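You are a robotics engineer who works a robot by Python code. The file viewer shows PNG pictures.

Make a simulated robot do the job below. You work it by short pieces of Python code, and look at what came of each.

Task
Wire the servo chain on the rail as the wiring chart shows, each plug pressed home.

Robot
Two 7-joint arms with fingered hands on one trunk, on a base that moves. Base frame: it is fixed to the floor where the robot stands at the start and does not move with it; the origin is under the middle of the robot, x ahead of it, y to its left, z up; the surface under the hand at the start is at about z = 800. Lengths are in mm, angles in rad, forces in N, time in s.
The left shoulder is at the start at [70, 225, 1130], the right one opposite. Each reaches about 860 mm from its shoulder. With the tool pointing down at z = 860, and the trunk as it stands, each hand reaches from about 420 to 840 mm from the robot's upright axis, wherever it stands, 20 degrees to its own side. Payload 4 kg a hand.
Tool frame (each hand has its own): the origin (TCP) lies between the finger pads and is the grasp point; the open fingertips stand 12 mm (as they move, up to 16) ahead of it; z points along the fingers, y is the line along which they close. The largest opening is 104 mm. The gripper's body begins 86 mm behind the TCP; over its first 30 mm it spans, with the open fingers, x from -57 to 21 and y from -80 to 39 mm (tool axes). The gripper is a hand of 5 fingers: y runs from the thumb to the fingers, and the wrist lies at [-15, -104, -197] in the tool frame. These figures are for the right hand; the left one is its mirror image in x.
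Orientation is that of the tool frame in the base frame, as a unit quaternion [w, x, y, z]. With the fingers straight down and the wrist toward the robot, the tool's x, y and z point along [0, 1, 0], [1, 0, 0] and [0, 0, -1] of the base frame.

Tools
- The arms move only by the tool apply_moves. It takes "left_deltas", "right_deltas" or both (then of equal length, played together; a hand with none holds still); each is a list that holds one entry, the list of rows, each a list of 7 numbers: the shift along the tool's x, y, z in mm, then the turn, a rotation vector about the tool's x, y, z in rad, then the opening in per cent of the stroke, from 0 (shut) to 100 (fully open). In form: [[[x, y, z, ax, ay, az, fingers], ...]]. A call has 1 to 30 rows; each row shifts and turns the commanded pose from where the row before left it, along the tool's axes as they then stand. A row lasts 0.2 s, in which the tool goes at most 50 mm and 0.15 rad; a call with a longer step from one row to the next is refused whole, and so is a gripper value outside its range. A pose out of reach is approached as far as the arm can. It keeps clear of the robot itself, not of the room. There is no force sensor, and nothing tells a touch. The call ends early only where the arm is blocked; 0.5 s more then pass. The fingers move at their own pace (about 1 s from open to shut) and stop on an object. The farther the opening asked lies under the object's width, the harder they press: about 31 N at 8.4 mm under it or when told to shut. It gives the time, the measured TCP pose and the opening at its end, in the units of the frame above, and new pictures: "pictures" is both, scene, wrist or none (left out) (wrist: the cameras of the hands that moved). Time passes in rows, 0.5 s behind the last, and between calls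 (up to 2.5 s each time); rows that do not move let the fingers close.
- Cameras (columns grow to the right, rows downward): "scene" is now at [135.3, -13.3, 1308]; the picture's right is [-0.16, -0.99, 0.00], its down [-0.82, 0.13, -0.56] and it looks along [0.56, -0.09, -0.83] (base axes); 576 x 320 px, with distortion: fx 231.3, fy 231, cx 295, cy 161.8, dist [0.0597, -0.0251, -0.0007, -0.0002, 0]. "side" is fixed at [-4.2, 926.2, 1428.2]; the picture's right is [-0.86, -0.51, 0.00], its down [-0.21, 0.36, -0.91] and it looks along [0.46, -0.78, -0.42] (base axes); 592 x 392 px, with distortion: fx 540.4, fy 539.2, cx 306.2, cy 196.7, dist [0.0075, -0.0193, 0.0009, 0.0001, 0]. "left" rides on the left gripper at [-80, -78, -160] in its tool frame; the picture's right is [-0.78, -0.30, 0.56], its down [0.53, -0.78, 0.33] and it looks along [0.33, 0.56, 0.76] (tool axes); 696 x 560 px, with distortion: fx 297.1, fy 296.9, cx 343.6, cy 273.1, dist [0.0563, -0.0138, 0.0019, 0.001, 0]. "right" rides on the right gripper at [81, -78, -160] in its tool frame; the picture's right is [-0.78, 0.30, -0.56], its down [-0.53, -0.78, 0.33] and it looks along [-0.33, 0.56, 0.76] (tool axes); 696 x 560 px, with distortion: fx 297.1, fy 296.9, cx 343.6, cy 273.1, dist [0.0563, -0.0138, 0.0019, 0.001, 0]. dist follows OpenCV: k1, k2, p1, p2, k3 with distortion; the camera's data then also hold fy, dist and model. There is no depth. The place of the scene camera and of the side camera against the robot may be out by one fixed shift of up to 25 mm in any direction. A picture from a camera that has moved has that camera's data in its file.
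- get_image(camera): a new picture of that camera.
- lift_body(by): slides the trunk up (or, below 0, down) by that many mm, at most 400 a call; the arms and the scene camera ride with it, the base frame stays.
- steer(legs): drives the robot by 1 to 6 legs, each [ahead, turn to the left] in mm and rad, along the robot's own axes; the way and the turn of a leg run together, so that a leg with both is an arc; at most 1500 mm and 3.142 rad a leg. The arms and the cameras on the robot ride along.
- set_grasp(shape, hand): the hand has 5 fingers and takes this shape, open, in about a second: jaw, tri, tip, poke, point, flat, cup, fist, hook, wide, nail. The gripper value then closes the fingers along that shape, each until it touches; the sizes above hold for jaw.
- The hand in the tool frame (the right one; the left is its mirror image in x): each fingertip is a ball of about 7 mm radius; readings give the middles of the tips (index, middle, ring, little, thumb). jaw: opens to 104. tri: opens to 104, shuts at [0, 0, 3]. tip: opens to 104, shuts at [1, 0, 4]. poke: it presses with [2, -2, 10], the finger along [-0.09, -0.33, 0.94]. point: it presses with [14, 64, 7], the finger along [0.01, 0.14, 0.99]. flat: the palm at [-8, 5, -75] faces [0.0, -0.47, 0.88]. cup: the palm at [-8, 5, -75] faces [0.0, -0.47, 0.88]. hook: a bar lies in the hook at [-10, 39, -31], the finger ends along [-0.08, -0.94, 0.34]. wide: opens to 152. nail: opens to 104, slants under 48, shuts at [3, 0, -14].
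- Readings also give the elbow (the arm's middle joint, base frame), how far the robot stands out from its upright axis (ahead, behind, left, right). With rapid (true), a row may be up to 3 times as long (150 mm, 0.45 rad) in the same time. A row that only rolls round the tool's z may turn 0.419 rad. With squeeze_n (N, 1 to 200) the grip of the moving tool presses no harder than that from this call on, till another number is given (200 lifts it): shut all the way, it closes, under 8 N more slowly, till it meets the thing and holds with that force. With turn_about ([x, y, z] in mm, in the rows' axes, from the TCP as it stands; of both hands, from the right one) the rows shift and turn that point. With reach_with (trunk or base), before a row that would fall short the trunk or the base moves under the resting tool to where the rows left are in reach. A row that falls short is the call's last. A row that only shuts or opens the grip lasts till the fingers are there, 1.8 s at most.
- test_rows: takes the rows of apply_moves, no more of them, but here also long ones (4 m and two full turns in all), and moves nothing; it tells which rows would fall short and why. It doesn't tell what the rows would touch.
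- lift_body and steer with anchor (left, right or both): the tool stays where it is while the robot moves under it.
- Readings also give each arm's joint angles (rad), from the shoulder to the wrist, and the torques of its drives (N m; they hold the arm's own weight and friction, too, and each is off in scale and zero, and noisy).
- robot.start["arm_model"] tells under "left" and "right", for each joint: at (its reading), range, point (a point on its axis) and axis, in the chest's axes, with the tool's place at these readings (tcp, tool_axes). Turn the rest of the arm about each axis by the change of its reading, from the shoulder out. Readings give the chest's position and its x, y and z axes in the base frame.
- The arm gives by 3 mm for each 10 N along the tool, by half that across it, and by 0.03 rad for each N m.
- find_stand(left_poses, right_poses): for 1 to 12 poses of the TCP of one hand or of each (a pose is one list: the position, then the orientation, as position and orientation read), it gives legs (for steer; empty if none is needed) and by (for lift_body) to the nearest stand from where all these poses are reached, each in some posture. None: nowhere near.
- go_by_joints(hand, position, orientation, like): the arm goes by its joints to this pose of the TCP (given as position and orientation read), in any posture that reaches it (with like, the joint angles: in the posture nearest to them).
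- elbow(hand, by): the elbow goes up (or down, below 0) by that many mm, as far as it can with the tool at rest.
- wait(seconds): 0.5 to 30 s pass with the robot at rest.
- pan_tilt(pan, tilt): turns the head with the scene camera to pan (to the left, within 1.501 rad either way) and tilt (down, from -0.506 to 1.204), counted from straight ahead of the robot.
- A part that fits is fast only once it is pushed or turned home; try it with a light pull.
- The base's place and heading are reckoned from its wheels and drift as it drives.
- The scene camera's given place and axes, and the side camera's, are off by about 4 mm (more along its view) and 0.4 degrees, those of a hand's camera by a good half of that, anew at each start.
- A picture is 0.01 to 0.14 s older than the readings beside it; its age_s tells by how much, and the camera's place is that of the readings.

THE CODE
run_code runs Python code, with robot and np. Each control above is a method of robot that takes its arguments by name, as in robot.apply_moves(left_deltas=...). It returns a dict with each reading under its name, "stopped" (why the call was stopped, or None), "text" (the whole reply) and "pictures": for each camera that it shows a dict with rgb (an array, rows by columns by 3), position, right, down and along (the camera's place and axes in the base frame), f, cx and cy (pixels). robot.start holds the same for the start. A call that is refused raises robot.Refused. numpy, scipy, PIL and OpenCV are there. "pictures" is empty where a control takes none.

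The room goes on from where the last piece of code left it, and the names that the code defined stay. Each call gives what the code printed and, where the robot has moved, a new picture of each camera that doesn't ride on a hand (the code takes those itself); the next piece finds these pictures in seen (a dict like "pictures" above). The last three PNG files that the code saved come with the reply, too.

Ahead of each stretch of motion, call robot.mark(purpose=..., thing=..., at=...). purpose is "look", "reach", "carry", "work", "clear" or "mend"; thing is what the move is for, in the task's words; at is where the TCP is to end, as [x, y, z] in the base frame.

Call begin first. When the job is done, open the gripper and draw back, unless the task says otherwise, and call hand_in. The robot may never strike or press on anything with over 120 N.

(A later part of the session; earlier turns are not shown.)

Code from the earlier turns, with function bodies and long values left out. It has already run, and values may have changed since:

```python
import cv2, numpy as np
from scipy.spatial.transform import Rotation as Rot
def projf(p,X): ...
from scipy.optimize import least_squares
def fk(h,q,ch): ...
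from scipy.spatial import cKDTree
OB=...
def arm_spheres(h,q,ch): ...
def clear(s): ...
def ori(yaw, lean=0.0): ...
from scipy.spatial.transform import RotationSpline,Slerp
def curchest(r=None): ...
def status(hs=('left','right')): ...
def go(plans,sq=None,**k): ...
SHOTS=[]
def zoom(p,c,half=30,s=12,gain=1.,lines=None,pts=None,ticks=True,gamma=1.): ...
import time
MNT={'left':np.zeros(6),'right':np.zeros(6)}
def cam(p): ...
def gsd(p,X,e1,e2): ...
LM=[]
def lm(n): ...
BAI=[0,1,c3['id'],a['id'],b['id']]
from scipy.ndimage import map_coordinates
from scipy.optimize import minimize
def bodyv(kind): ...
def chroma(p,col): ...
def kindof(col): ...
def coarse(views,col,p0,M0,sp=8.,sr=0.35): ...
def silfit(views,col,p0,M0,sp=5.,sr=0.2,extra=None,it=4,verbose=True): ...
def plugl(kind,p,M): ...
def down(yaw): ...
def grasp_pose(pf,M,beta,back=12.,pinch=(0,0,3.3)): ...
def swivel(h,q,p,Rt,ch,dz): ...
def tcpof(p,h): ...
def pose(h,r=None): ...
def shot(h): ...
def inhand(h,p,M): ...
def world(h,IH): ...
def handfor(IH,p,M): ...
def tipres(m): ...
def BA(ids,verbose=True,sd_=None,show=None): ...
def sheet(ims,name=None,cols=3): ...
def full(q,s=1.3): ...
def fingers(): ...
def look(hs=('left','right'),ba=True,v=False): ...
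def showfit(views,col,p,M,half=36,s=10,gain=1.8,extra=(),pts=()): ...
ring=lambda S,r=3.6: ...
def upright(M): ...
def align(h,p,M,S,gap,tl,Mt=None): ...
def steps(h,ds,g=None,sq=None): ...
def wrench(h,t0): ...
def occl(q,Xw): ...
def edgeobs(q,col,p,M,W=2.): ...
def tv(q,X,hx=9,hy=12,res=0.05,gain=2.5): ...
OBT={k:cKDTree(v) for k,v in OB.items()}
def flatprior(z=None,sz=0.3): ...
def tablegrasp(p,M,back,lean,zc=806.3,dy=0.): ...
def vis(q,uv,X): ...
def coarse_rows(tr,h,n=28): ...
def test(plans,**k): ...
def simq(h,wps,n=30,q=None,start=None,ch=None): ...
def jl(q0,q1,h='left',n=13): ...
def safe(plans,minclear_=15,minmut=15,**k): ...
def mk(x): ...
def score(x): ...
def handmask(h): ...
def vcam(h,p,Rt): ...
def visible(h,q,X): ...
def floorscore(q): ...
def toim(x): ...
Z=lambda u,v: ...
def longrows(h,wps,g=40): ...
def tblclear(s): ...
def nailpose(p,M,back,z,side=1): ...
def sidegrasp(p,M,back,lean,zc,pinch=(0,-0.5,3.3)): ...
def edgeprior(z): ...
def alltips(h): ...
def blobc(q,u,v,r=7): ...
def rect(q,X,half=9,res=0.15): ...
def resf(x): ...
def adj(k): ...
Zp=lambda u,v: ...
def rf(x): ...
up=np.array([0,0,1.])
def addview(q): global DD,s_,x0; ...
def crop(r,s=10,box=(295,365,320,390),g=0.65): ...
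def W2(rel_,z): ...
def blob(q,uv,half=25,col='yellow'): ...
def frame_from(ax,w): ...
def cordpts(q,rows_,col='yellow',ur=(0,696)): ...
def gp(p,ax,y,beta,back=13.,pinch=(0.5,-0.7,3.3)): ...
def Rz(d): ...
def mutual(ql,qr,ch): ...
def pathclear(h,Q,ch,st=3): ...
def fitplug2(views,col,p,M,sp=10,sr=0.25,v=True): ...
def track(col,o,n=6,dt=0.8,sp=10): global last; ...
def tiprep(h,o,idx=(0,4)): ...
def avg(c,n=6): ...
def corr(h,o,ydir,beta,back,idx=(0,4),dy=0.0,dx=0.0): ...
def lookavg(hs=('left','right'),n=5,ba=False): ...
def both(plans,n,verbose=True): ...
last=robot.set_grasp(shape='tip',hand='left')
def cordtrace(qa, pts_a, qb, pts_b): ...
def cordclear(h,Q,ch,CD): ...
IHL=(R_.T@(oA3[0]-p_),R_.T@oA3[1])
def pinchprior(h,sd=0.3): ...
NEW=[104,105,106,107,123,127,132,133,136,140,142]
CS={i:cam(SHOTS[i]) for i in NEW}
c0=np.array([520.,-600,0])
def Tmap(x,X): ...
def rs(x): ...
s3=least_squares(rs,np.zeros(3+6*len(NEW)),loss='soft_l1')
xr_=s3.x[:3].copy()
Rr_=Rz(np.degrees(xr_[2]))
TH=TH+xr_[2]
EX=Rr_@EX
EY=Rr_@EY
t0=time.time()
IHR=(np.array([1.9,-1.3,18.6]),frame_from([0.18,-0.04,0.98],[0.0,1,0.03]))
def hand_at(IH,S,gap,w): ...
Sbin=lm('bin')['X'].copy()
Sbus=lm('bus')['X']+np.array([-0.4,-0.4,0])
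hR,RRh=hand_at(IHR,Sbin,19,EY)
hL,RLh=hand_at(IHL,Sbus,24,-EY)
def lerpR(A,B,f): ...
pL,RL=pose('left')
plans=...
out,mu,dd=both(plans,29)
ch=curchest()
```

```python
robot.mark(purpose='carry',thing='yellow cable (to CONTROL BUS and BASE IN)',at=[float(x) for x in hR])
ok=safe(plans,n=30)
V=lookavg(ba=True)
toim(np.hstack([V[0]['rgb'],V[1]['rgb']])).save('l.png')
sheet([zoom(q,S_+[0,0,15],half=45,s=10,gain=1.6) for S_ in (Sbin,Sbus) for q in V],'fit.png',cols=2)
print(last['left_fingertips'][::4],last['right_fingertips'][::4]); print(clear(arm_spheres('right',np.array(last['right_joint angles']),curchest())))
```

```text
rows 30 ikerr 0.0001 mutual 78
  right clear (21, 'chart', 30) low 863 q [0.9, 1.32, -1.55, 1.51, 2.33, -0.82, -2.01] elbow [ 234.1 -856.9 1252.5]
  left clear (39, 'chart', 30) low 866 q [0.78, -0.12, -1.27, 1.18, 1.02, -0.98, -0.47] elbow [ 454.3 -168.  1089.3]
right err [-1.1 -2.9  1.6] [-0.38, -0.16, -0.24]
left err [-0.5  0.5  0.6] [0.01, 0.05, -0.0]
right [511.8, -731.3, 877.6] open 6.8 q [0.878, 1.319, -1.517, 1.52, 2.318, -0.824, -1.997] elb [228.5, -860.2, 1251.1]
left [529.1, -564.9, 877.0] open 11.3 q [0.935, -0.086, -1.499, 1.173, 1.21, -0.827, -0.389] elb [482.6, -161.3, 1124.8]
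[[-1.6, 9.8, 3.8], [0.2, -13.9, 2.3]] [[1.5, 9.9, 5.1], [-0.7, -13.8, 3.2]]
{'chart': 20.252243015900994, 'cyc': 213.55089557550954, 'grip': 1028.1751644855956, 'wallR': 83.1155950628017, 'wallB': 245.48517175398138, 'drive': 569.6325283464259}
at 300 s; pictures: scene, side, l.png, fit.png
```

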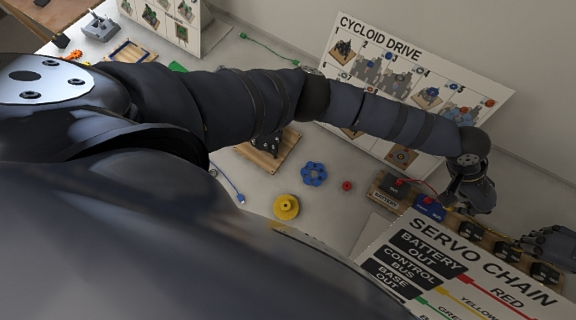

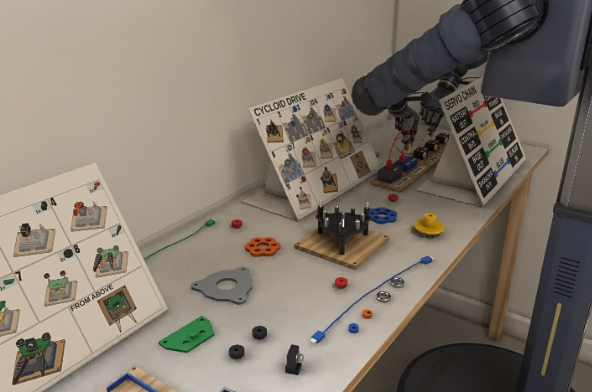

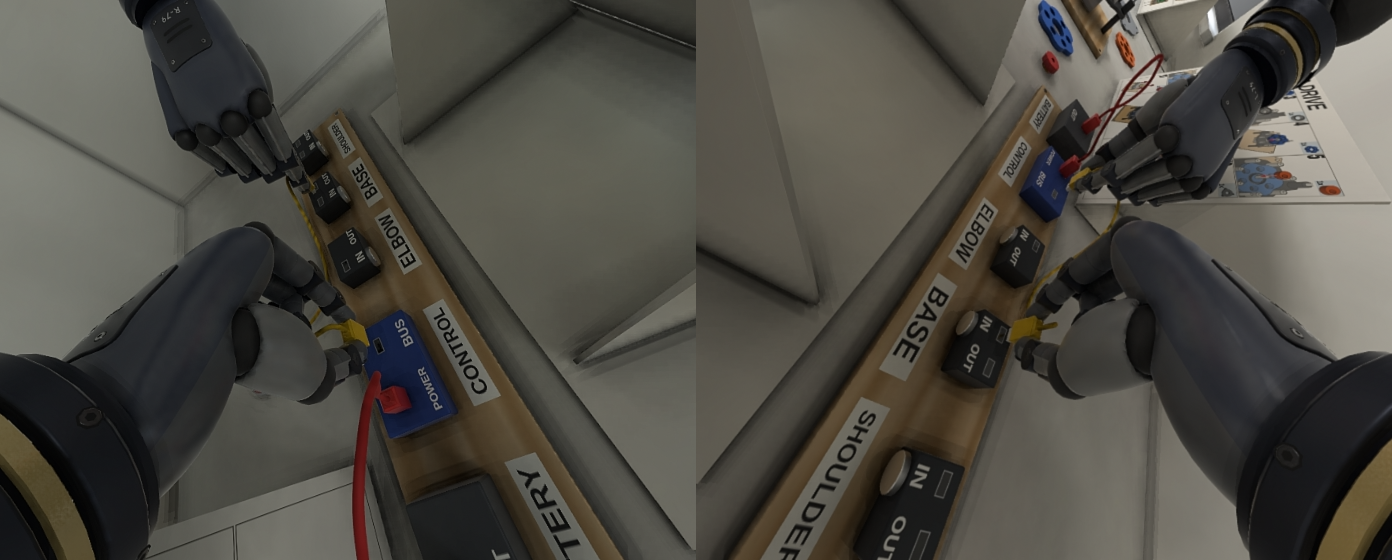

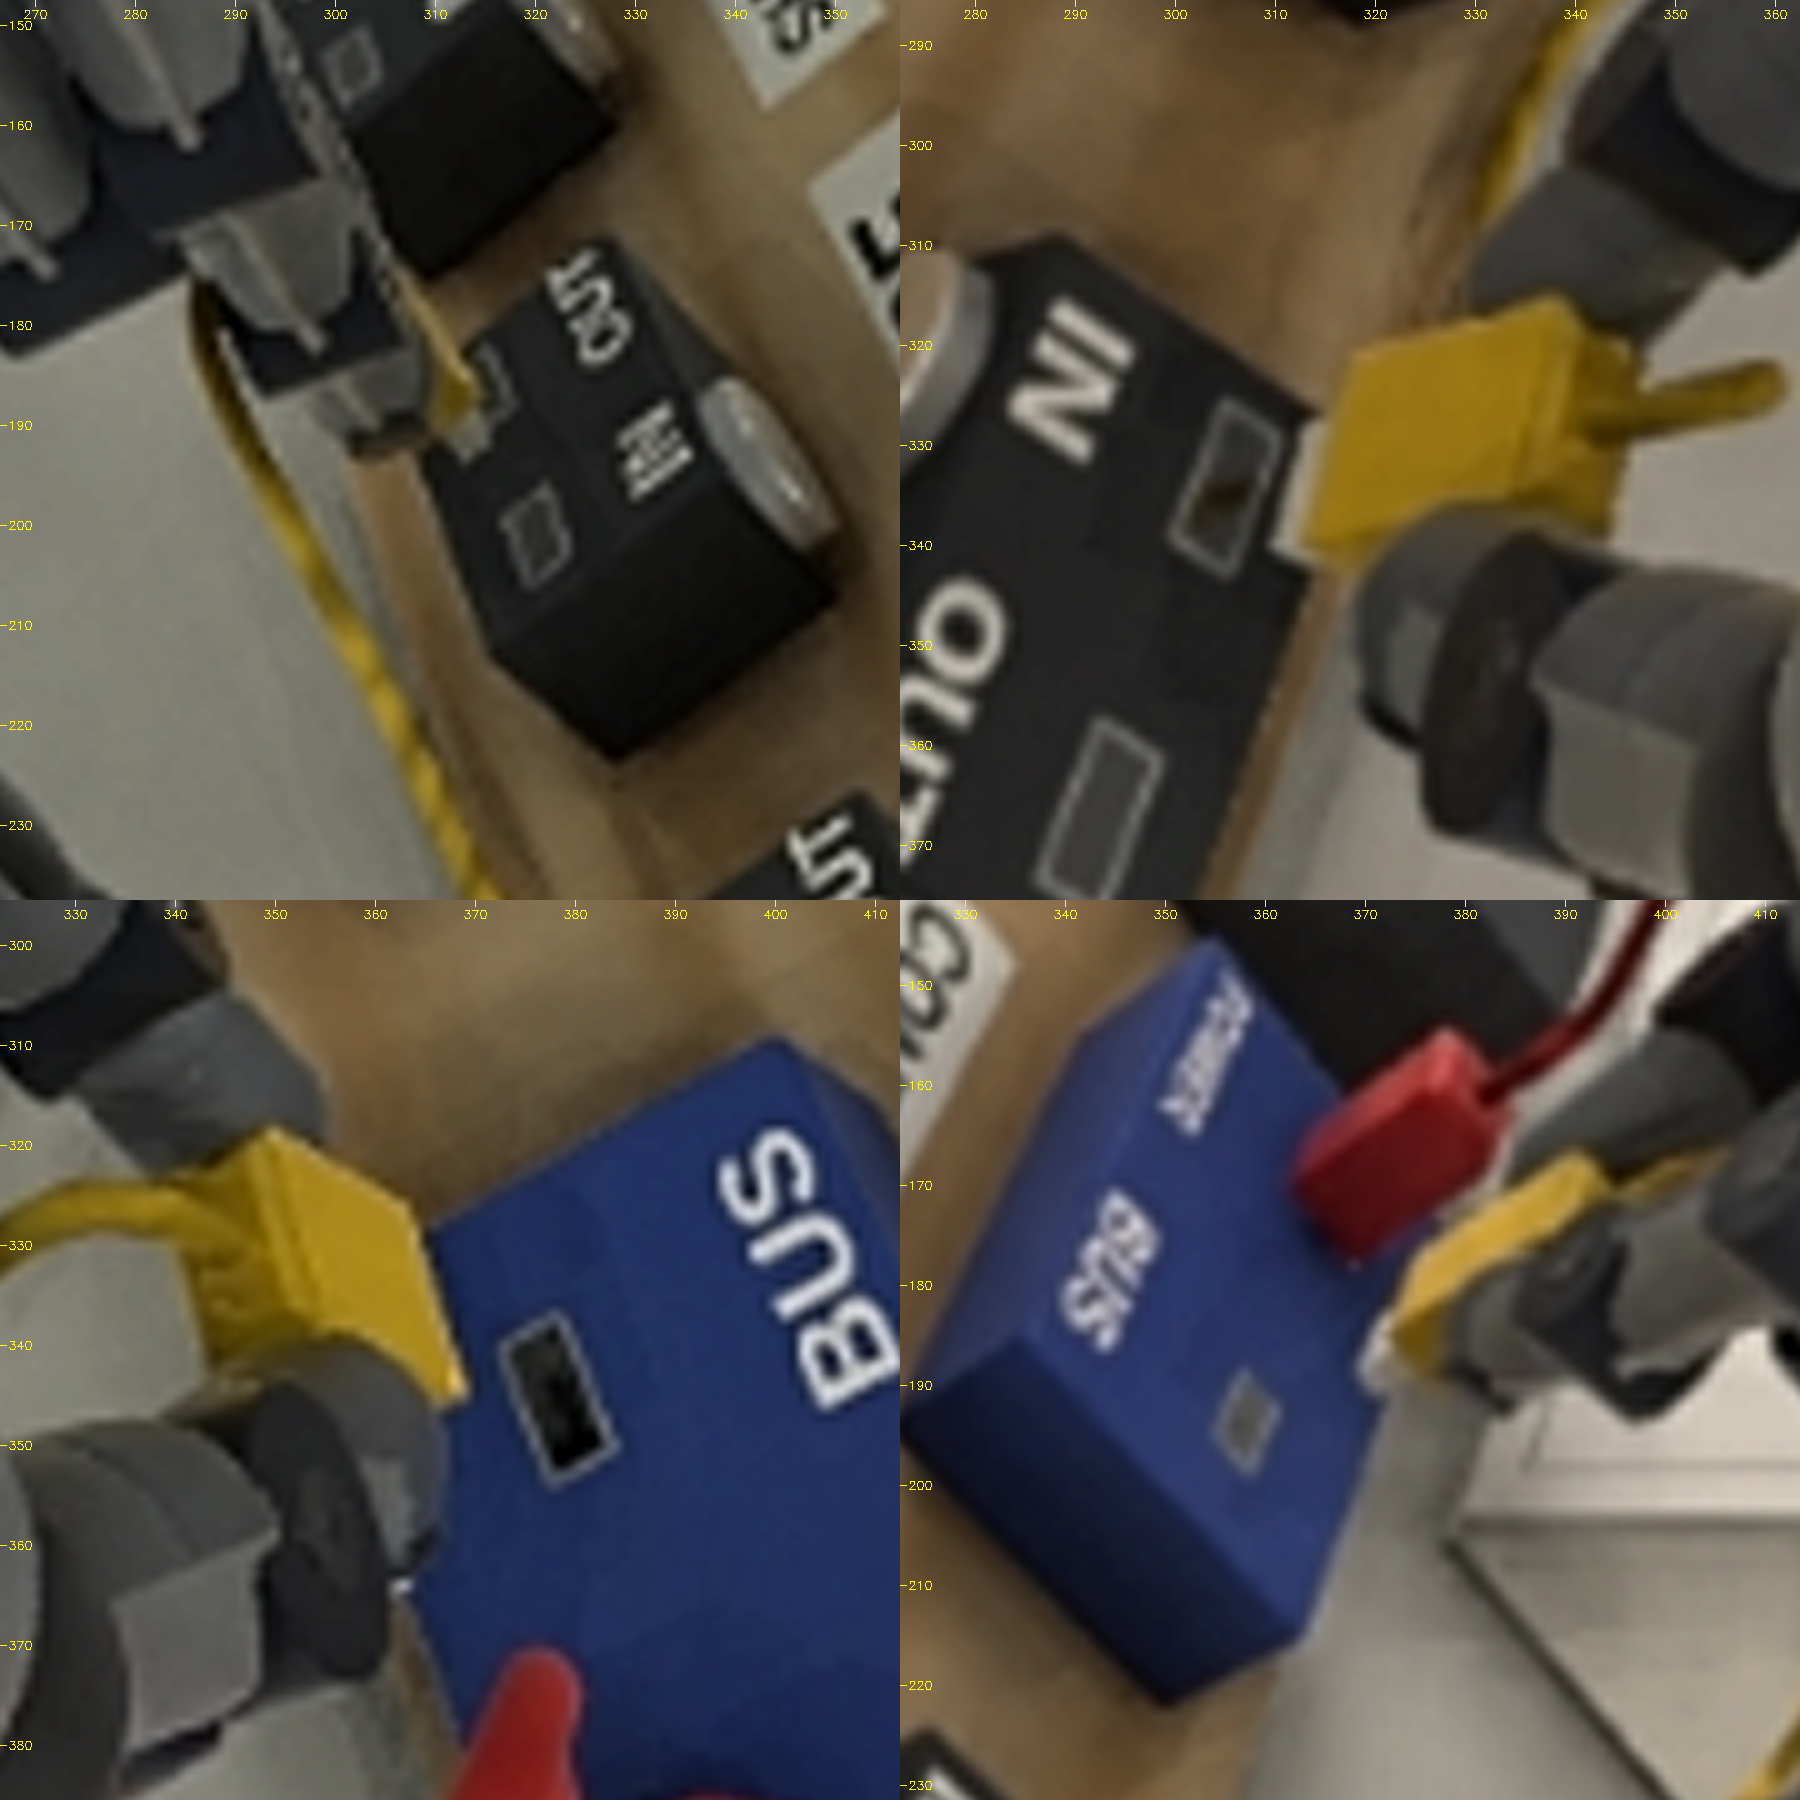

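```python
last=robot.apply_moves(left_deltas=[[[0,0,0,0,0,0,0]]],right_deltas=[[[0,0,0,0,0,0,0]]],squeeze_n=13)
print(last['left_fingertips'][::4],last['right_fingertips'][::4])
from scipy.ndimage import gaussian_filter
def rimfit(views,S,yaw=0.0,hw=5.27,ht=2.57,fitdim=False,verbose=True,zfix=None,sides=(0,1,2,3)):
    # maximise ridge brightness along the rim in all views
    Gs=[]
    for q in views:
        g=q['rgb'].astype(float); g=g[...,:2].mean(2); Gs.append(gaussian_filter(g,0.5)-gaussian_filter(g,2.0))
    def pts(x):
        c=np.cos(x[3]); s=np.sin(x[3]); e1=c*EY-s*EX; e2=c*EX+s*EY; a,b=(x[4],x[5]) if fitdim else (hw,ht)
        t=np.linspace(-0.8,0.8,12)[:,None]; t2=np.linspace(-0.65,0.65,6)[:,None]
        P_=[e1*a*t+e2*b,e1*a*t-e2*b,e2*b*t2+e1*a,e2*b*t2-e1*a]
        return x[:3]+np.vstack([P_[i] for i in sides])
    def f(x):
        P_=pts(x); v=0
        for q,G in zip(views,Gs):
            uv=np.array(projf(q,P_)); v+=np.mean(map_coordinates(G,[uv[:,1],uv[:,0]],order=3,prefilter=False))/G_n[id(q)]
        return -v+0.02*(x[3]/0.03)**2+(0.002*((x[2]-S[2])/1.0)**2 if zfix is None else ((x[2]-zfix)/0.05)**2*0.01)
    G_n={}
    for q,G in zip(views,Gs):
        uv=np.array(projf(q,np.array([S])))[0].round().astype(int); G_n[id(q)]=np.abs(G[uv[1]-5:uv[1]+6,uv[0]-5:uv[0]+6]).max()
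    bst=None
    for dx in (-0.7,0,0.7):
        for dy in (-0.7,0,0.7):
            x0=np.r_[S+EX*dx+EY*dy,yaw,hw,ht]
            r=minimize(f,x0,method='Nelder-Mead',options=dict(initial_simplex=x0+np.vstack([np.zeros(6),np.diag([.4,.4,.4,.02,.2,.2])]),xatol=0.01,fatol=1e-4,maxiter=600))
            if bst is None or r.fun<bst.fun: bst=r
    x=bst.x
    if verbose: print('rim',np.round(x[:3],2),'yaw',round(np.degrees(x[3]),1),np.round(x[4:],2) if fitdim else '','score',round(-bst.fun,2))
    return x[:3],x[3]
def rimlines(S,yaw=0,hw=5.27,ht=2.57):
    c=np.cos(yaw); s=np.sin(yaw); e1=c*EY-s*EX; e2=c*EX+s*EY
    return [np.array([S+e1*hw+e2*ht,S-e1*hw+e2*ht,S-e1*hw-e2*ht,S+e1*hw-e2*ht,S+e1*hw+e2*ht])]
V=lookavg(ba=True,n=8)
Rb=rimfit(V,Sbin,fitdim=True); Ru=rimfit(V,Sbus,fitdim=True)
pR,RR=pose('right'); pL,RL=pose('left')
oB=fitplug2(V,'yellow',pR+RR@IHR[0],RR@IHR[1],sp=2,sr=0.15); tiprep('right',oB)
oA=fitplug2(V,'yellow',pL+RL@IHL[0],RL@IHL[1],sp=2,sr=0.15); tiprep('left',oA)
print(type(plugl('jst',*oB)),np.array(plugl('jst',*oB)[0]).shape)
sheet(showfit(V,'yellow',*oB,half=26,s=16,gain=1.7,extra=rimlines(*Rb))+showfit(V,'yellow',*oA,half=26,s=16,gain=1.7,extra=rimlines(*Ru)),'fit.png',cols=2)
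```

```text
[[-1.6, 9.8, 3.8], [0.0, -12.8, 2.6]] [[1.5, 9.9, 5.1], [0.0, -11.5, 2.3]]
rim [ 514.3 -729.2  837.2] yaw -0.1 [5.4 2.6] score 0.83
rim [ 527.9 -562.1  834.4] yaw -0.1 [5.5 2.7] score 0.84
n [6, 45] rms 0.16 front [ 511.6 -732.2  857.9] axis [-0.006, -0.047, -0.999] w [0.073, 0.996, -0.047] sd [0.14, 0.1, 0.18] [0.7 0.5 0.8]
  tip in plug [ 10.5  -0.6 -14.1]
  tip in plug [-11.1   0.1 -15.4]
n [17, 24] rms 0.38 front [ 527.  -562.4  859. ] axis [0.034, 0.091, -0.995] w [-0.344, -0.934, -0.097] sd [0.25, 0.36, 0.25] [3.8 1.9 1.5]
  tip in plug [  9.2  -3.3 -15.7]
  tip in plug [-13.    1.2 -14.4]
<class 'list'> (5, 3)
at 301 s; pictures: scene, side, fit.png
```

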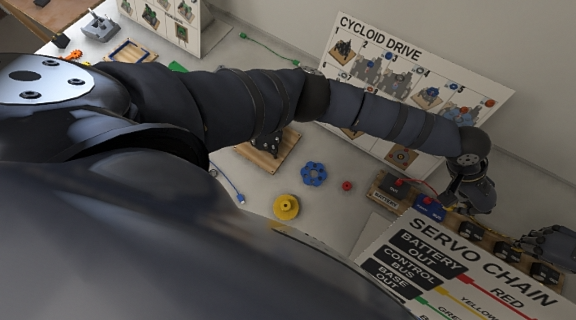

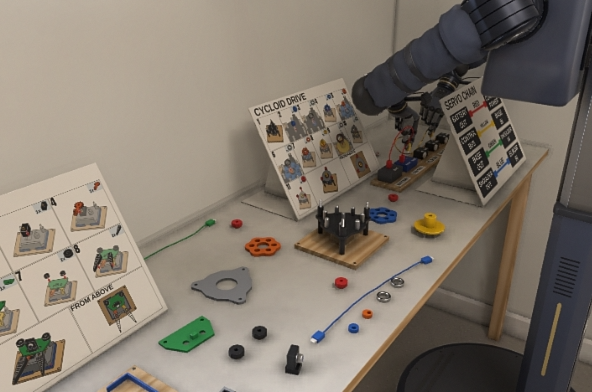

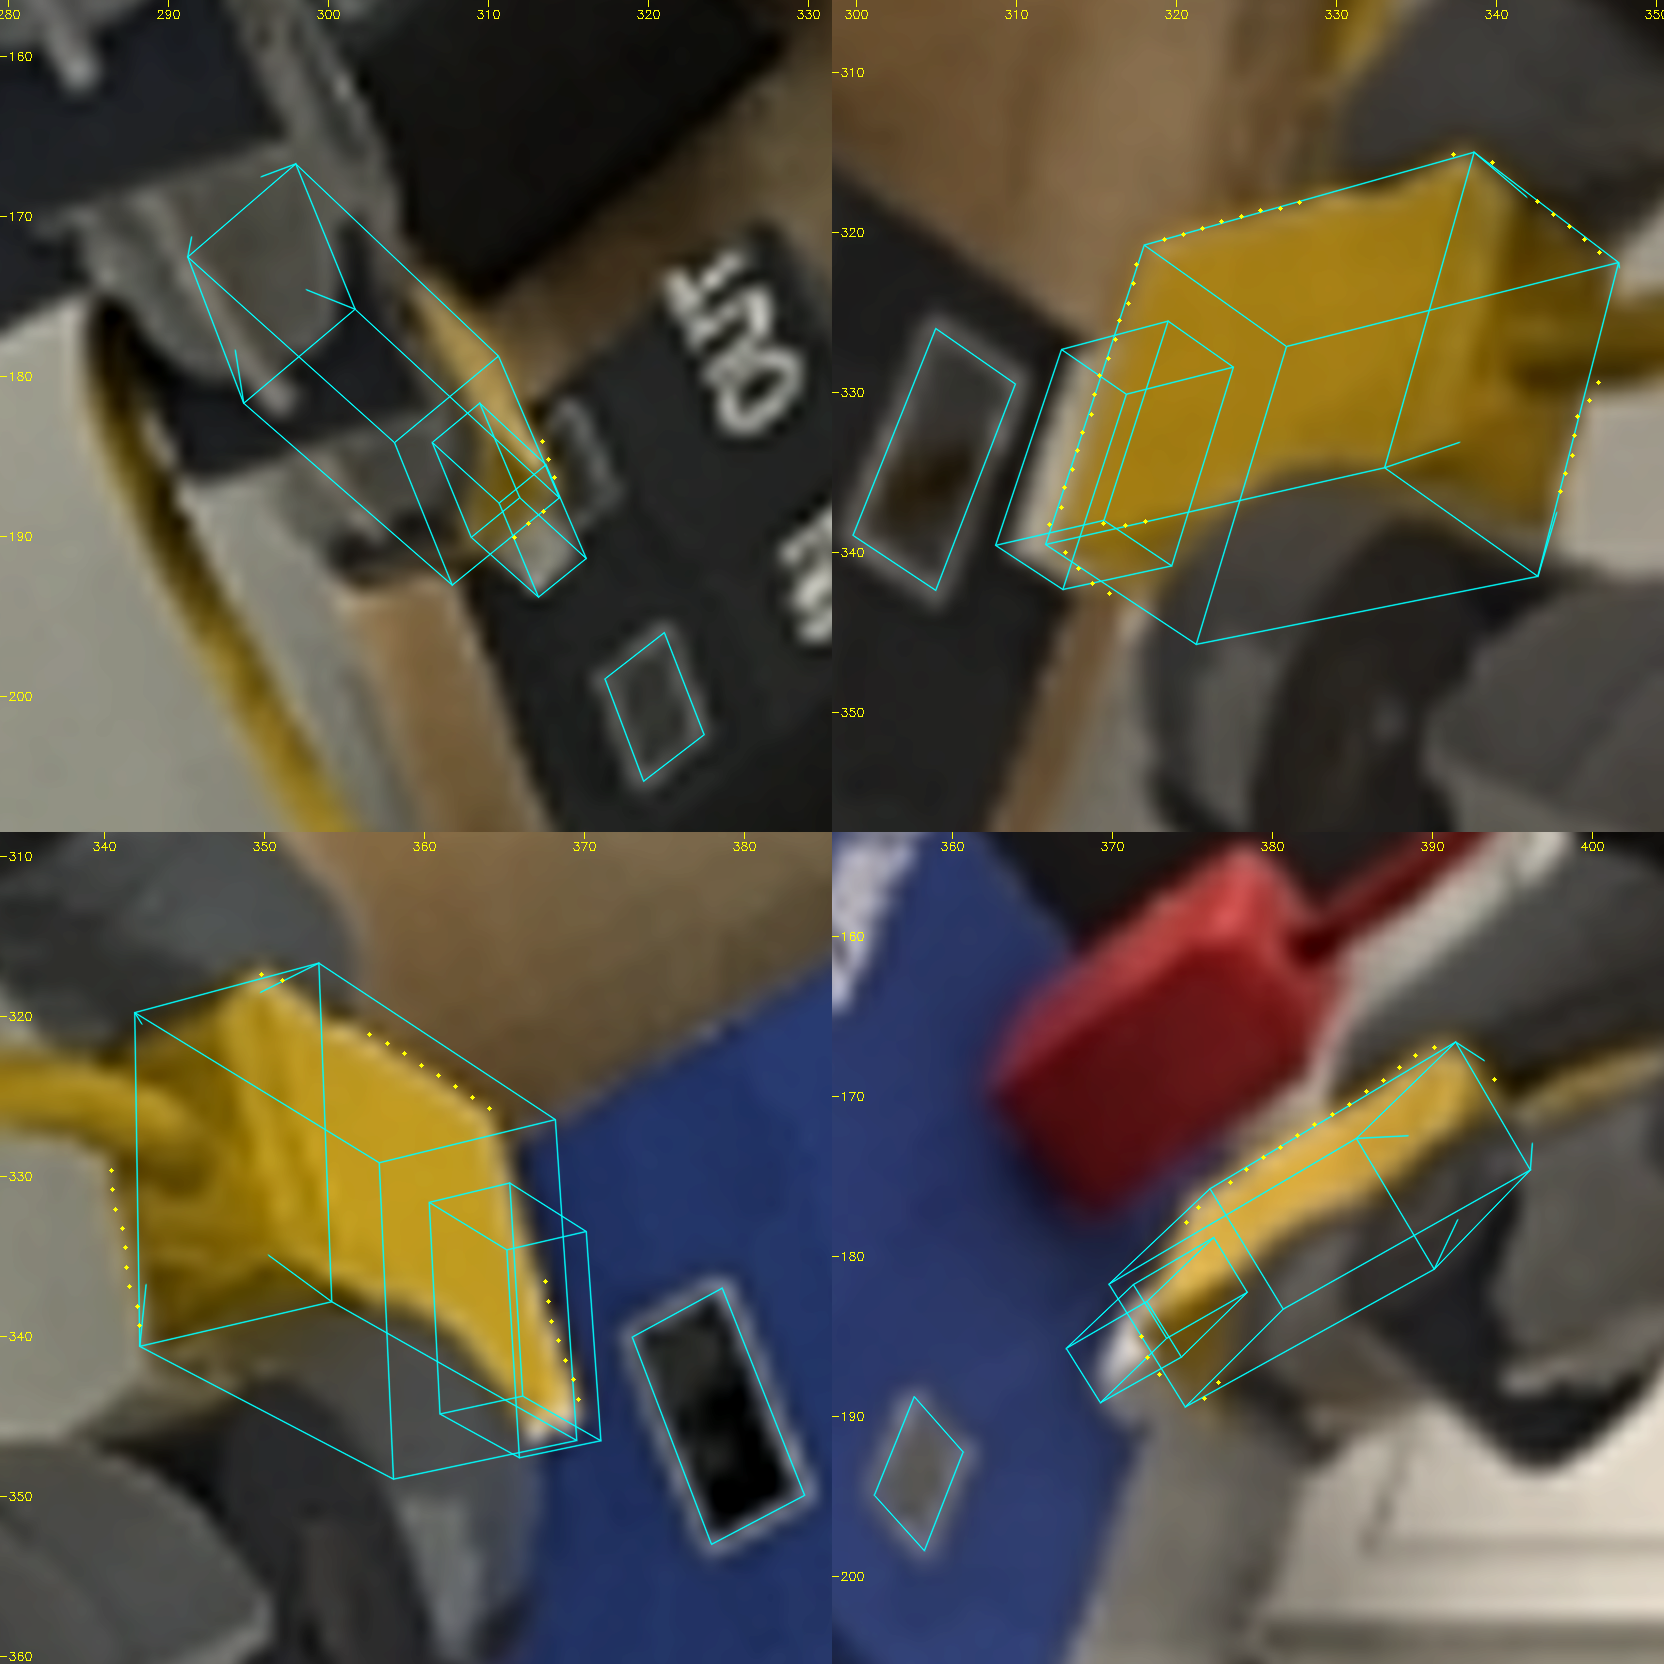

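```python
def moveplug(h,o,S,gap,w,ax=(0,0,-1)):
    p,R=pose(h); M=o[1]; ww=np.array(w)*np.sign(M[:,0]@np.array(w)); Mt=frame_from(ax,ww); D=Mt@M.T
    return np.array(S)+np.array([0,0,gap])+D@(p-o[0]),D@R
for gap in (9.5,0,-5):
    pg,Rg=moveplug('right',oB,Rb[0],gap,EY)
    e,mg,Q,L_=simq('right',[(pg,Rg)],n=6); s=arm_spheres('right',Q[-1],curchest()); d,_i=OBT['chart'].query(s[:,:3]); k=np.argmin(d-s[:,3])
    print(gap,round((d-s[:,3]).min()),k,np.round(s[k]),np.round(OB['chart'][_i[k]]),np.round(Q[-1],2))
oA=silfit(V,'yellow',pL+RL@IHL[0]+[0,0,0],RL@IHL[1],sp=2,sr=0.06,it=6); tiprep('left',oA)
sheet(showfit(V,'yellow',*oA,half=26,s=16,gain=1.7,extra=rimlines(*Ru)),'fit.png',cols=2)
```

```text
9.5 12 13 [ 411. -849. 1107.   44.] [ 365. -841. 1075.] [ 0.8  1.3 -1.5  1.5  2.4 -0.8 -2.1]
0 8 12 [ 378. -849. 1127.   45.] [ 365. -841. 1075.] [ 0.8  1.3 -1.5  1.4  2.4 -0.8 -2.1]
-5 5 12 [ 378. -849. 1123.   45.] [ 365. -841. 1075.] [ 0.8  1.3 -1.5  1.4  2.4 -0.8 -2.1]
n [36, 25] rms 0.18 front [ 528.1 -563.1  858.9] axis [0.017, 0.044, -0.999] w [-0.138, -0.989, -0.046] sd [0.07, 0.11, 0.14] [0.9 0.4 0.7]
  tip in plug [  9.9   0.  -15.3]
  tip in plug [-12.8  -0.3 -15.1]
at 301 s; pictures: fit.png
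```

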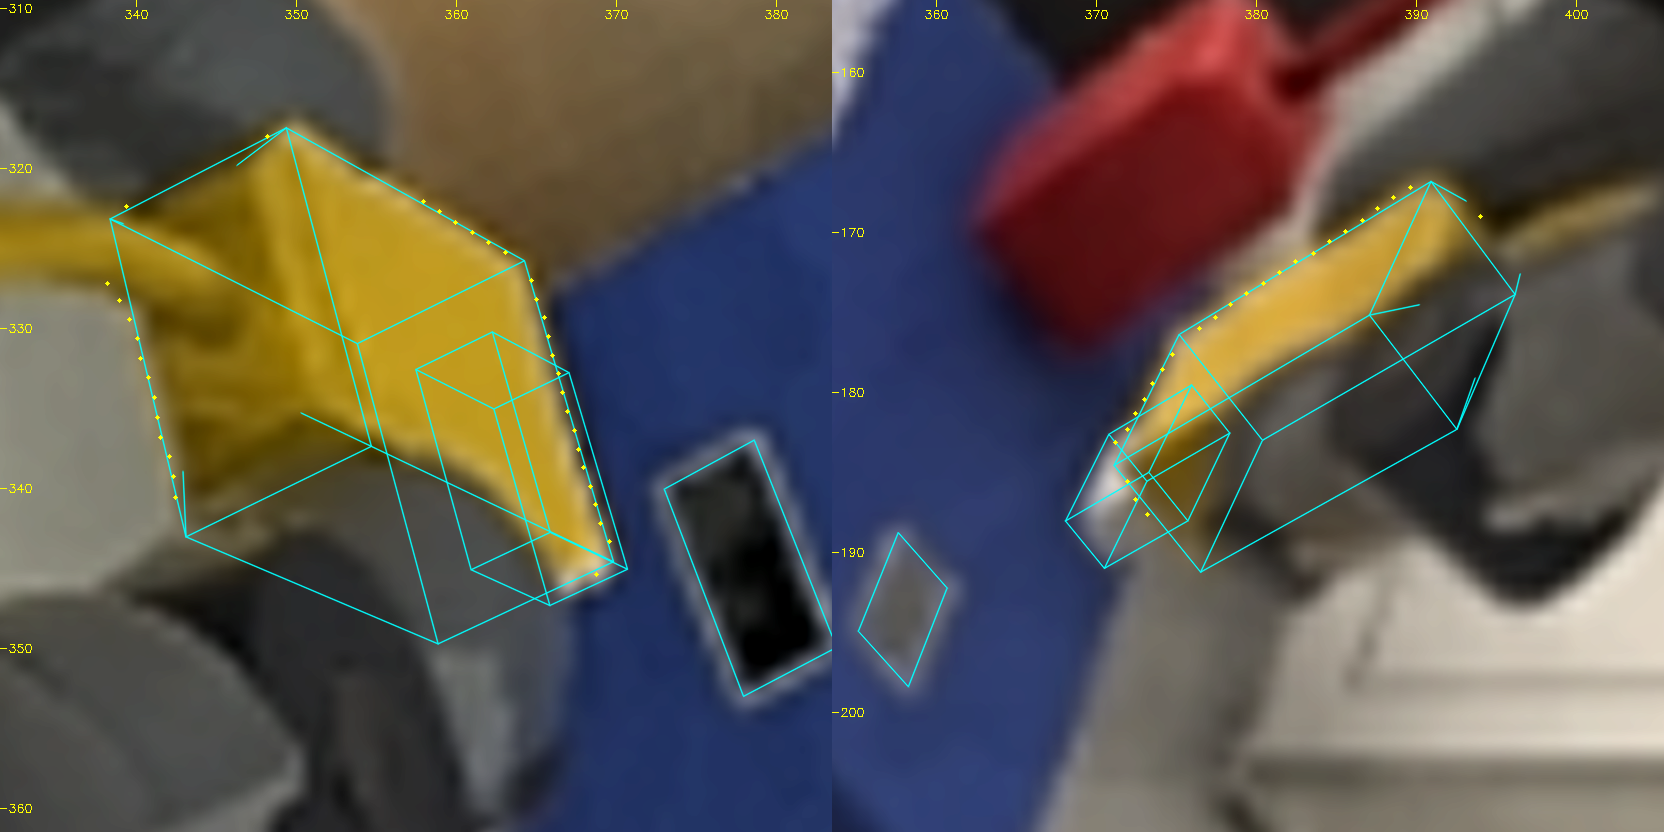

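```python
q=np.array(last['right_joint angles']); ch=curchest(); pR,RR=pose('right')
pg,Rg=moveplug('right',oB,Rb[0],-5,EY)
for dz in (0,10,15,20,25,30,40):
    q2=swivel('right',q,pR,RR,ch,dz); q2=q2[0] if isinstance(q2,tuple) else q2
    e,mg,Q,L_=simq('right',[(pg,Rg)],n=6,q=q2)
    print(dz,np.round(q2,2).tolist(),round(mg,2),{k:round(v) for k,v in clear(arm_spheres('right',Q[-1],ch)).items() if v<200})
```

```text
0 [0.88, 1.32, -1.52, 1.52, 2.32, -0.82, -2.0] 0.44 {'chart': 5, 'wallR': 89}
10 [1.04, 1.32, -1.72, 1.52, 2.39, -0.8, -2.04] 0.35 {'chart': 10, 'wallR': 89}
15 [1.13, 1.32, -1.83, 1.52, 2.43, -0.78, -2.06] 0.3 {'chart': 13, 'wallR': 90}
20 [1.2, 1.31, -1.91, 1.52, 2.46, -0.77, -2.08] 0.26 {'chart': 14, 'wallR': 90}
25 [1.28, 1.3, -2.02, 1.52, 2.51, -0.75, -2.11] 0.21 {'chart': 16, 'wallR': 91}
30 [1.35, 1.29, -2.11, 1.52, 2.55, -0.74, -2.14] 0.16 {'chart': 18, 'wallR': 92}
40 [1.47, 1.27, -2.28, 1.52, 2.64, -0.71, -2.2] 0.07 {'chart': 22, 'wallR': 94}
at 301 s; pictures: none, as the robot has not moved
```

```python
robot.mark(purpose='work',thing='yellow plug into BASE IN',at=[float(x) for x in pg+[0,0,5]])
last=robot.elbow(hand='right',by=25); status(('right',))
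V=lookavg(ba=True,n=4)
pR,RR=pose('right')
oB=silfit(V,'yellow',oB[0],oB[1],sp=2,sr=0.06,it=6)
Rb=rimfit(V,Sbin,hw=5.42,ht=2.65)
pg,Rg=moveplug('right',oB,Rb[0],10.5,EY)
go({'right':[(pg,Rg)]},n=4)
def measure(h,col,o,S,n=8,half=24,sp=2,sr=0.06,sides=(0,1,2,3),rim=True,hs=('left','right')):
    V=lookavg(hs,ba=True,n=n)
    o=silfit(V,col,o[0],o[1],sp=sp,sr=sr,it=7)
    Rm=rimfit(V,S,hw=5.42,ht=2.65,sides=sides) if rim else (S,0)
    tipend=o[0]+o[1][:,2]*6.5; d=tipend-Rm[0]; w=o[1][:,0]*np.sign(o[1][:,0]@EY)
    print('tip end - socket: x %.2f y %.2f z %.2f | tilt x %.1f y %.1f | yaw %.1f | gap %.2f'%(d@EX,d@EY,d[2],np.degrees(o[1][:,2]@EX),np.degrees(o[1][:,2]@EY),np.degrees(-w@EX),o[0][2]-Rm[0][2]))
    tiprep(h,o)
    sheet(showfit(V,col,*o,half=half,s=16,gain=1.7,extra=rimlines(*Rm))+[zoom(q,o[0],half=half,s=16,gain=1.9) for q in V],'fit.png',cols=len(V))
    return o,Rm[0],V
oB,Sb_,V=measure('right','yellow',(Rb[0]+[0,0,10.5],frame_from([0,0,-1],EY)),Rb[0])
```

```text
right [512.2, -731.2, 877.6] open 5.8 q [1.23, 1.302, -1.96, 1.518, 2.487, -0.757, -2.098] elb [249.1, -858.1, 1277.5]
n [7, 43] rms 0.18 front [ 511.8 -731.8  857.7] axis [-0.015, -0.032, -0.999] w [0.074, 0.997, -0.033] sd [0.14, 0.1, 0.18] [0.8 0.5 0.8]
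rim [ 514.2 -729.2  837.2] yaw -0.1  score 0.9
right err [0.7 0.4 1.1] [0.14, 0.48, -0.03]
right [513.7, -729.3, 867.0] open 5.8 q [1.176, 1.279, -1.934, 1.471, 2.564, -0.764, -2.169] elb [255.7, -856.7, 1265.4]
n [8, 45] rms 0.2 front [ 513.9 -729.9  848.4] axis [-0.026, -0.022, -0.999] w [0.071, 0.997, -0.024] sd [0.17, 0.11, 0.19] [0.7 0.7 0.8]
rim [ 514.2 -729.   837.1] yaw 0.1  score 0.6
tip end - socket: x -0.44 y -1.03 z 4.73 | tilt x -1.4 y -1.4 | yaw 0.7 | gap 11.22
  tip in plug [ 11.1   0.  -14.8]
  tip in plug [-10.5   0.5 -15.9]
at 303 s; pictures: scene, side, fit.png
```

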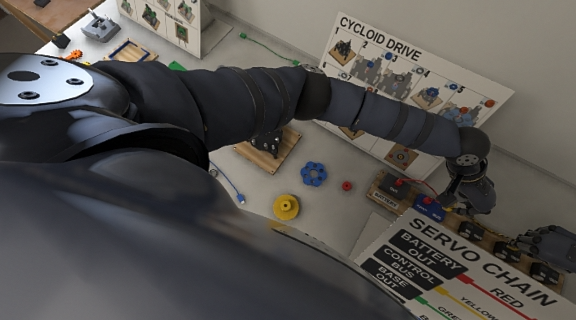

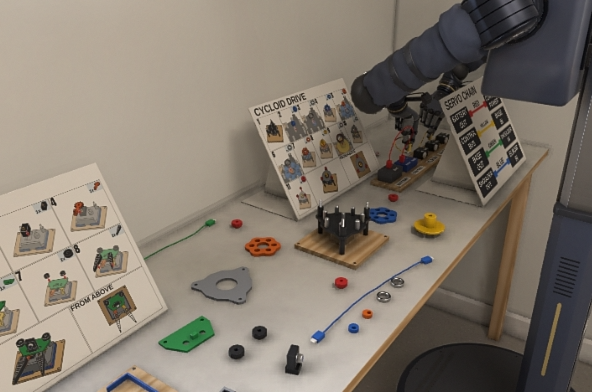

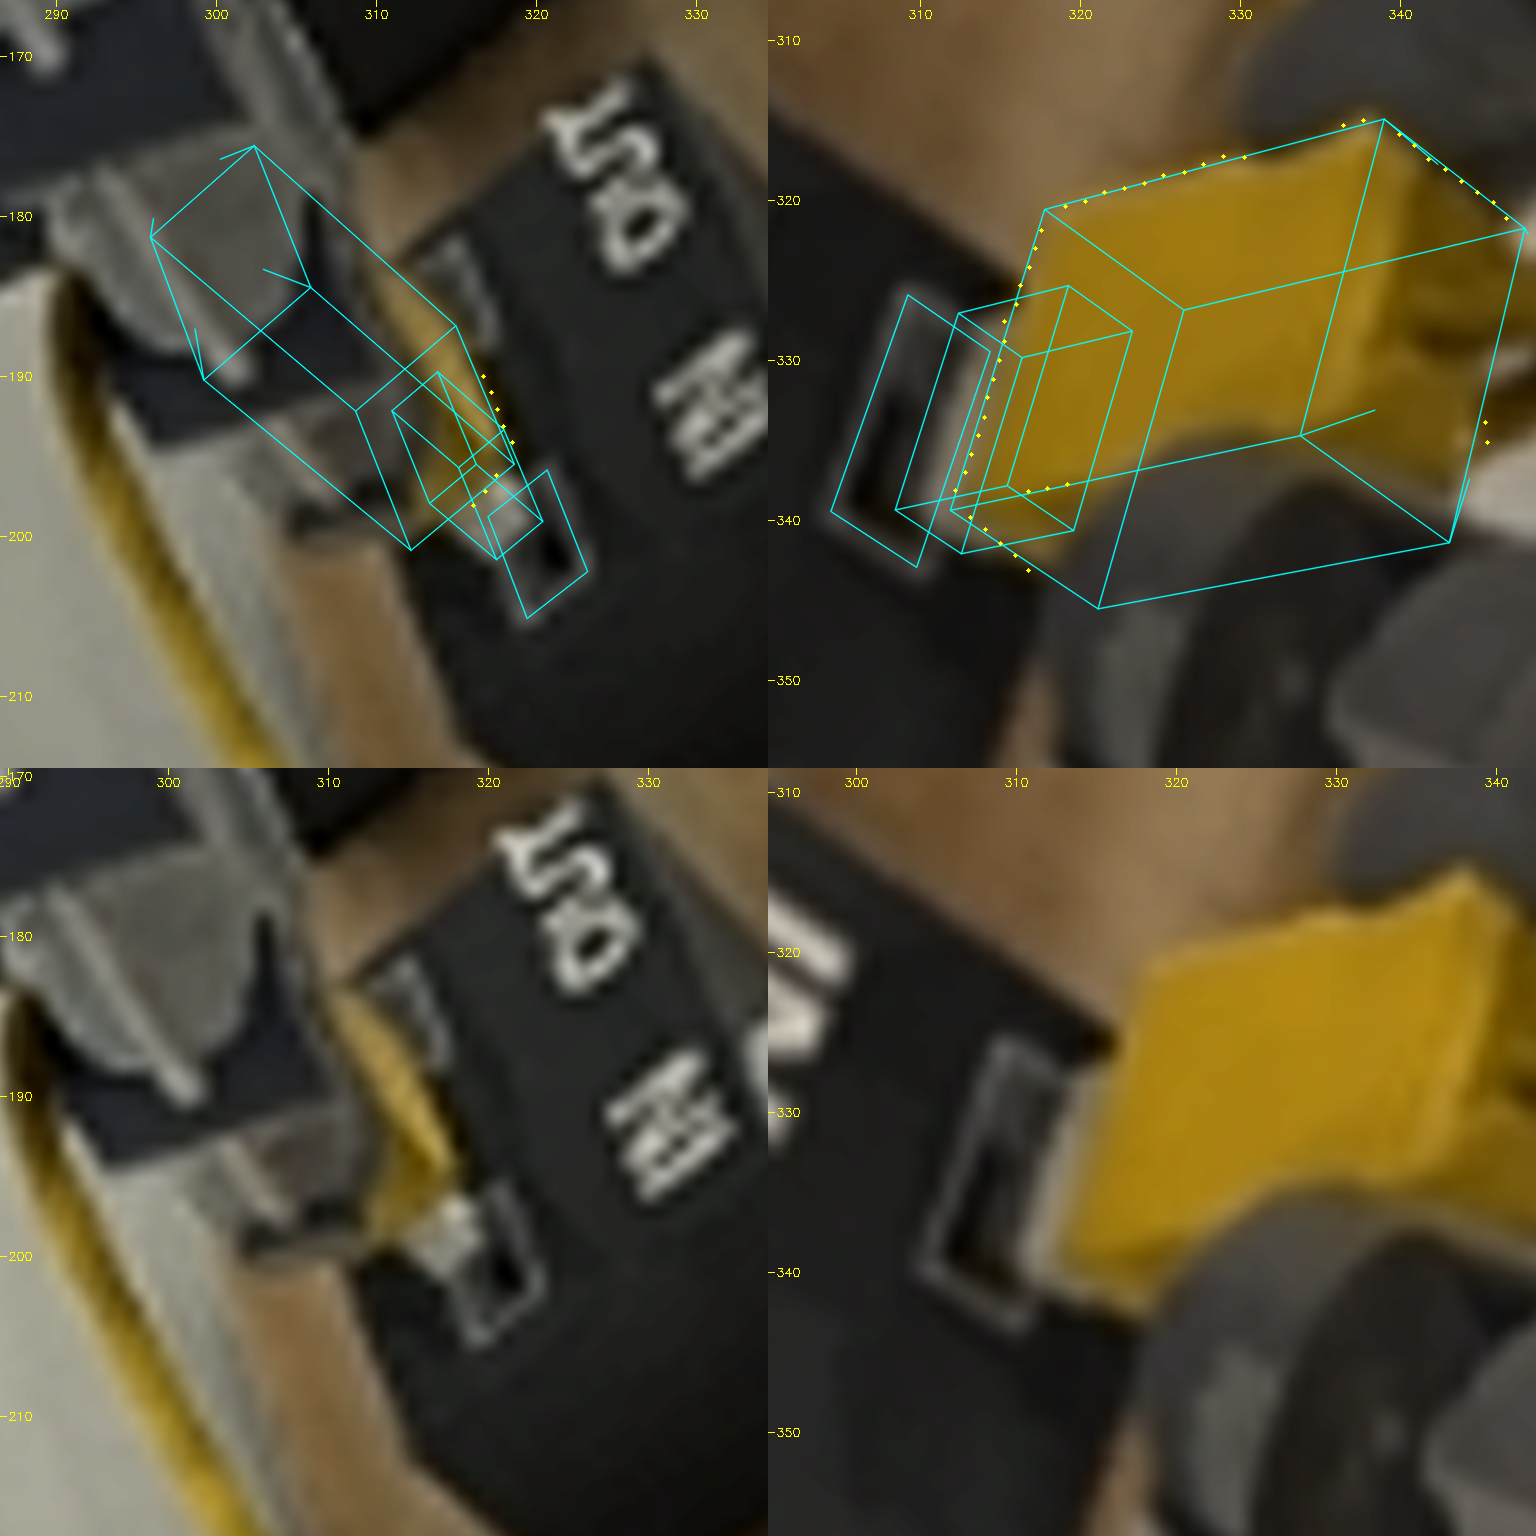

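```python
axm=oB[1][:,2]*0.35+np.array([0,0,-0.65])
pg,Rg=moveplug('right',oB,Sb_,7.3,EY,ax=axm)
go({'right':[(pg,Rg)]},n=3)
tq0=np.array(last['right_joint torques'])
oB,_,V=measure('right','yellow',(Sb_+[0,0,7.3],frame_from(axm,EY)),Sb_,rim=False)
```

```text
right err [-0.9 -0.6 -0.4] [-0.29, -0.26, 0.2]
right [515.4, -727.7, 862.9] open 5.8 q [1.145, 1.281, -1.916, 1.468, 2.601, -0.749, -2.215] elb [251.8, -858.2, 1266.7]
n [8, 36] rms 0.19 front [ 513.9 -728.5  844.5] axis [-0.039, -0.017, -0.999] w [0.077, 0.997, -0.02] sd [0.16, 0.13, 0.17] [1.2 0.8 0.8]
tip end - socket: x -0.65 y 0.34 z 0.86 | tilt x -2.2 y -1.2 | yaw 0.3 | gap 7.35
  tip in plug [  9.8  -0.8 -14.4]
  tip in plug [-11.8  -0.4 -15.3]
at 304 s; pictures: scene, side, fit.png
```

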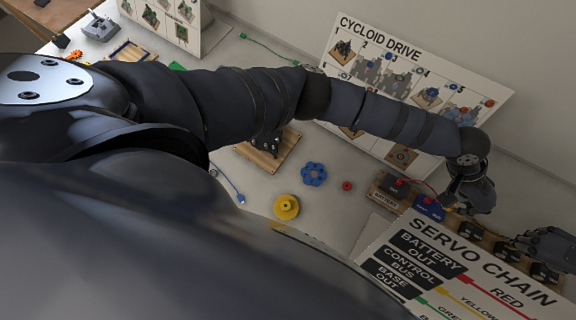

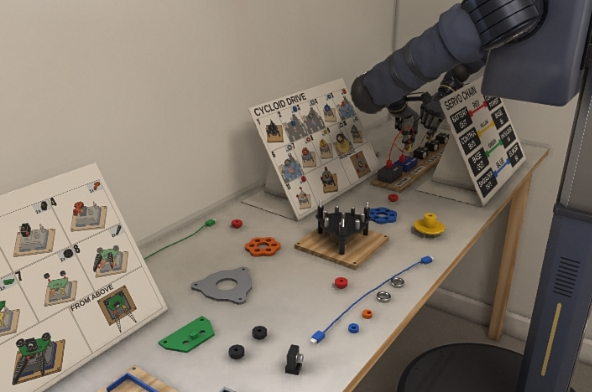

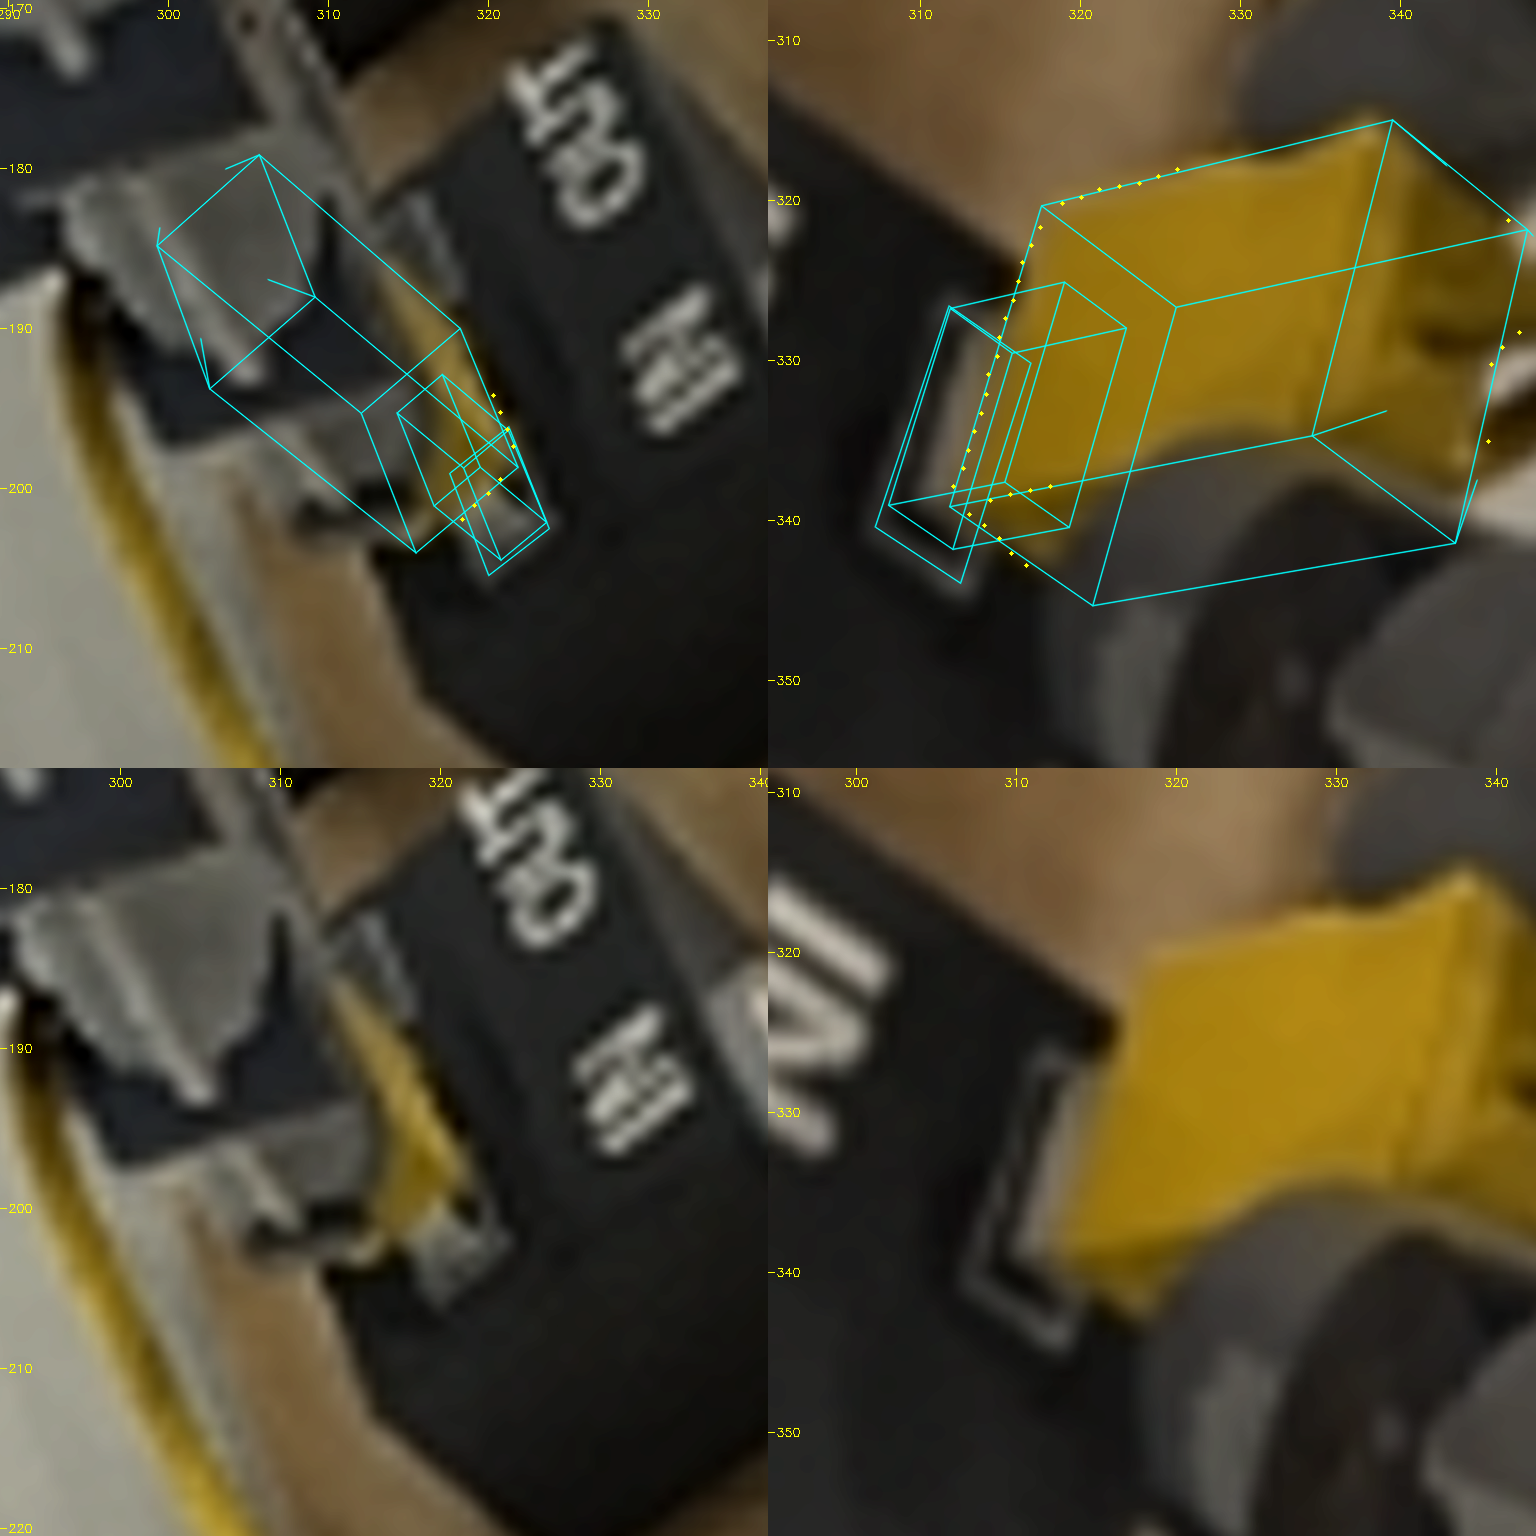

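```python
steps('right',[-up*1.5-EY*0.2+EX*0.1,-up*1.5,-up*1.0])
print(wrench('right',tq0))
oB,_,V=measure('right','yellow',(Sb_+[0,0,4.5],oB[1]),Sb_,rim=False)
```

```text
right moved [ 0.3  0.8 -3.2] asked [ 0.1 -0.2 -4. ] rot [ 0.1 -0.   0. ] tq [7.57, 4.87, 3.73, 0.11, 0.16, 0.02, 0.03] tips [1.5, 9.9, 5.1] [0.0, -11.5, 2.3]
[-0.9 -0.2  5.8]
n [7, 44] rms 0.16 front [ 514.1 -728.5  842.8] axis [-0.022, 0.002, -1.0] w [0.063, 0.998, 0.001] sd [0.19, 0.13, 0.22] [0.7 0.6 0.8]
tip end - socket: x -0.33 y 0.52 z -0.85 | tilt x -1.2 y 0.0 | yaw 1.1 | gap 5.65
  tip in plug [ 10.9  -0.4 -12.8]
  tip in plug [-10.7  -0.3 -14.1]
at 305 s; pictures: scene, side, fit.png
```

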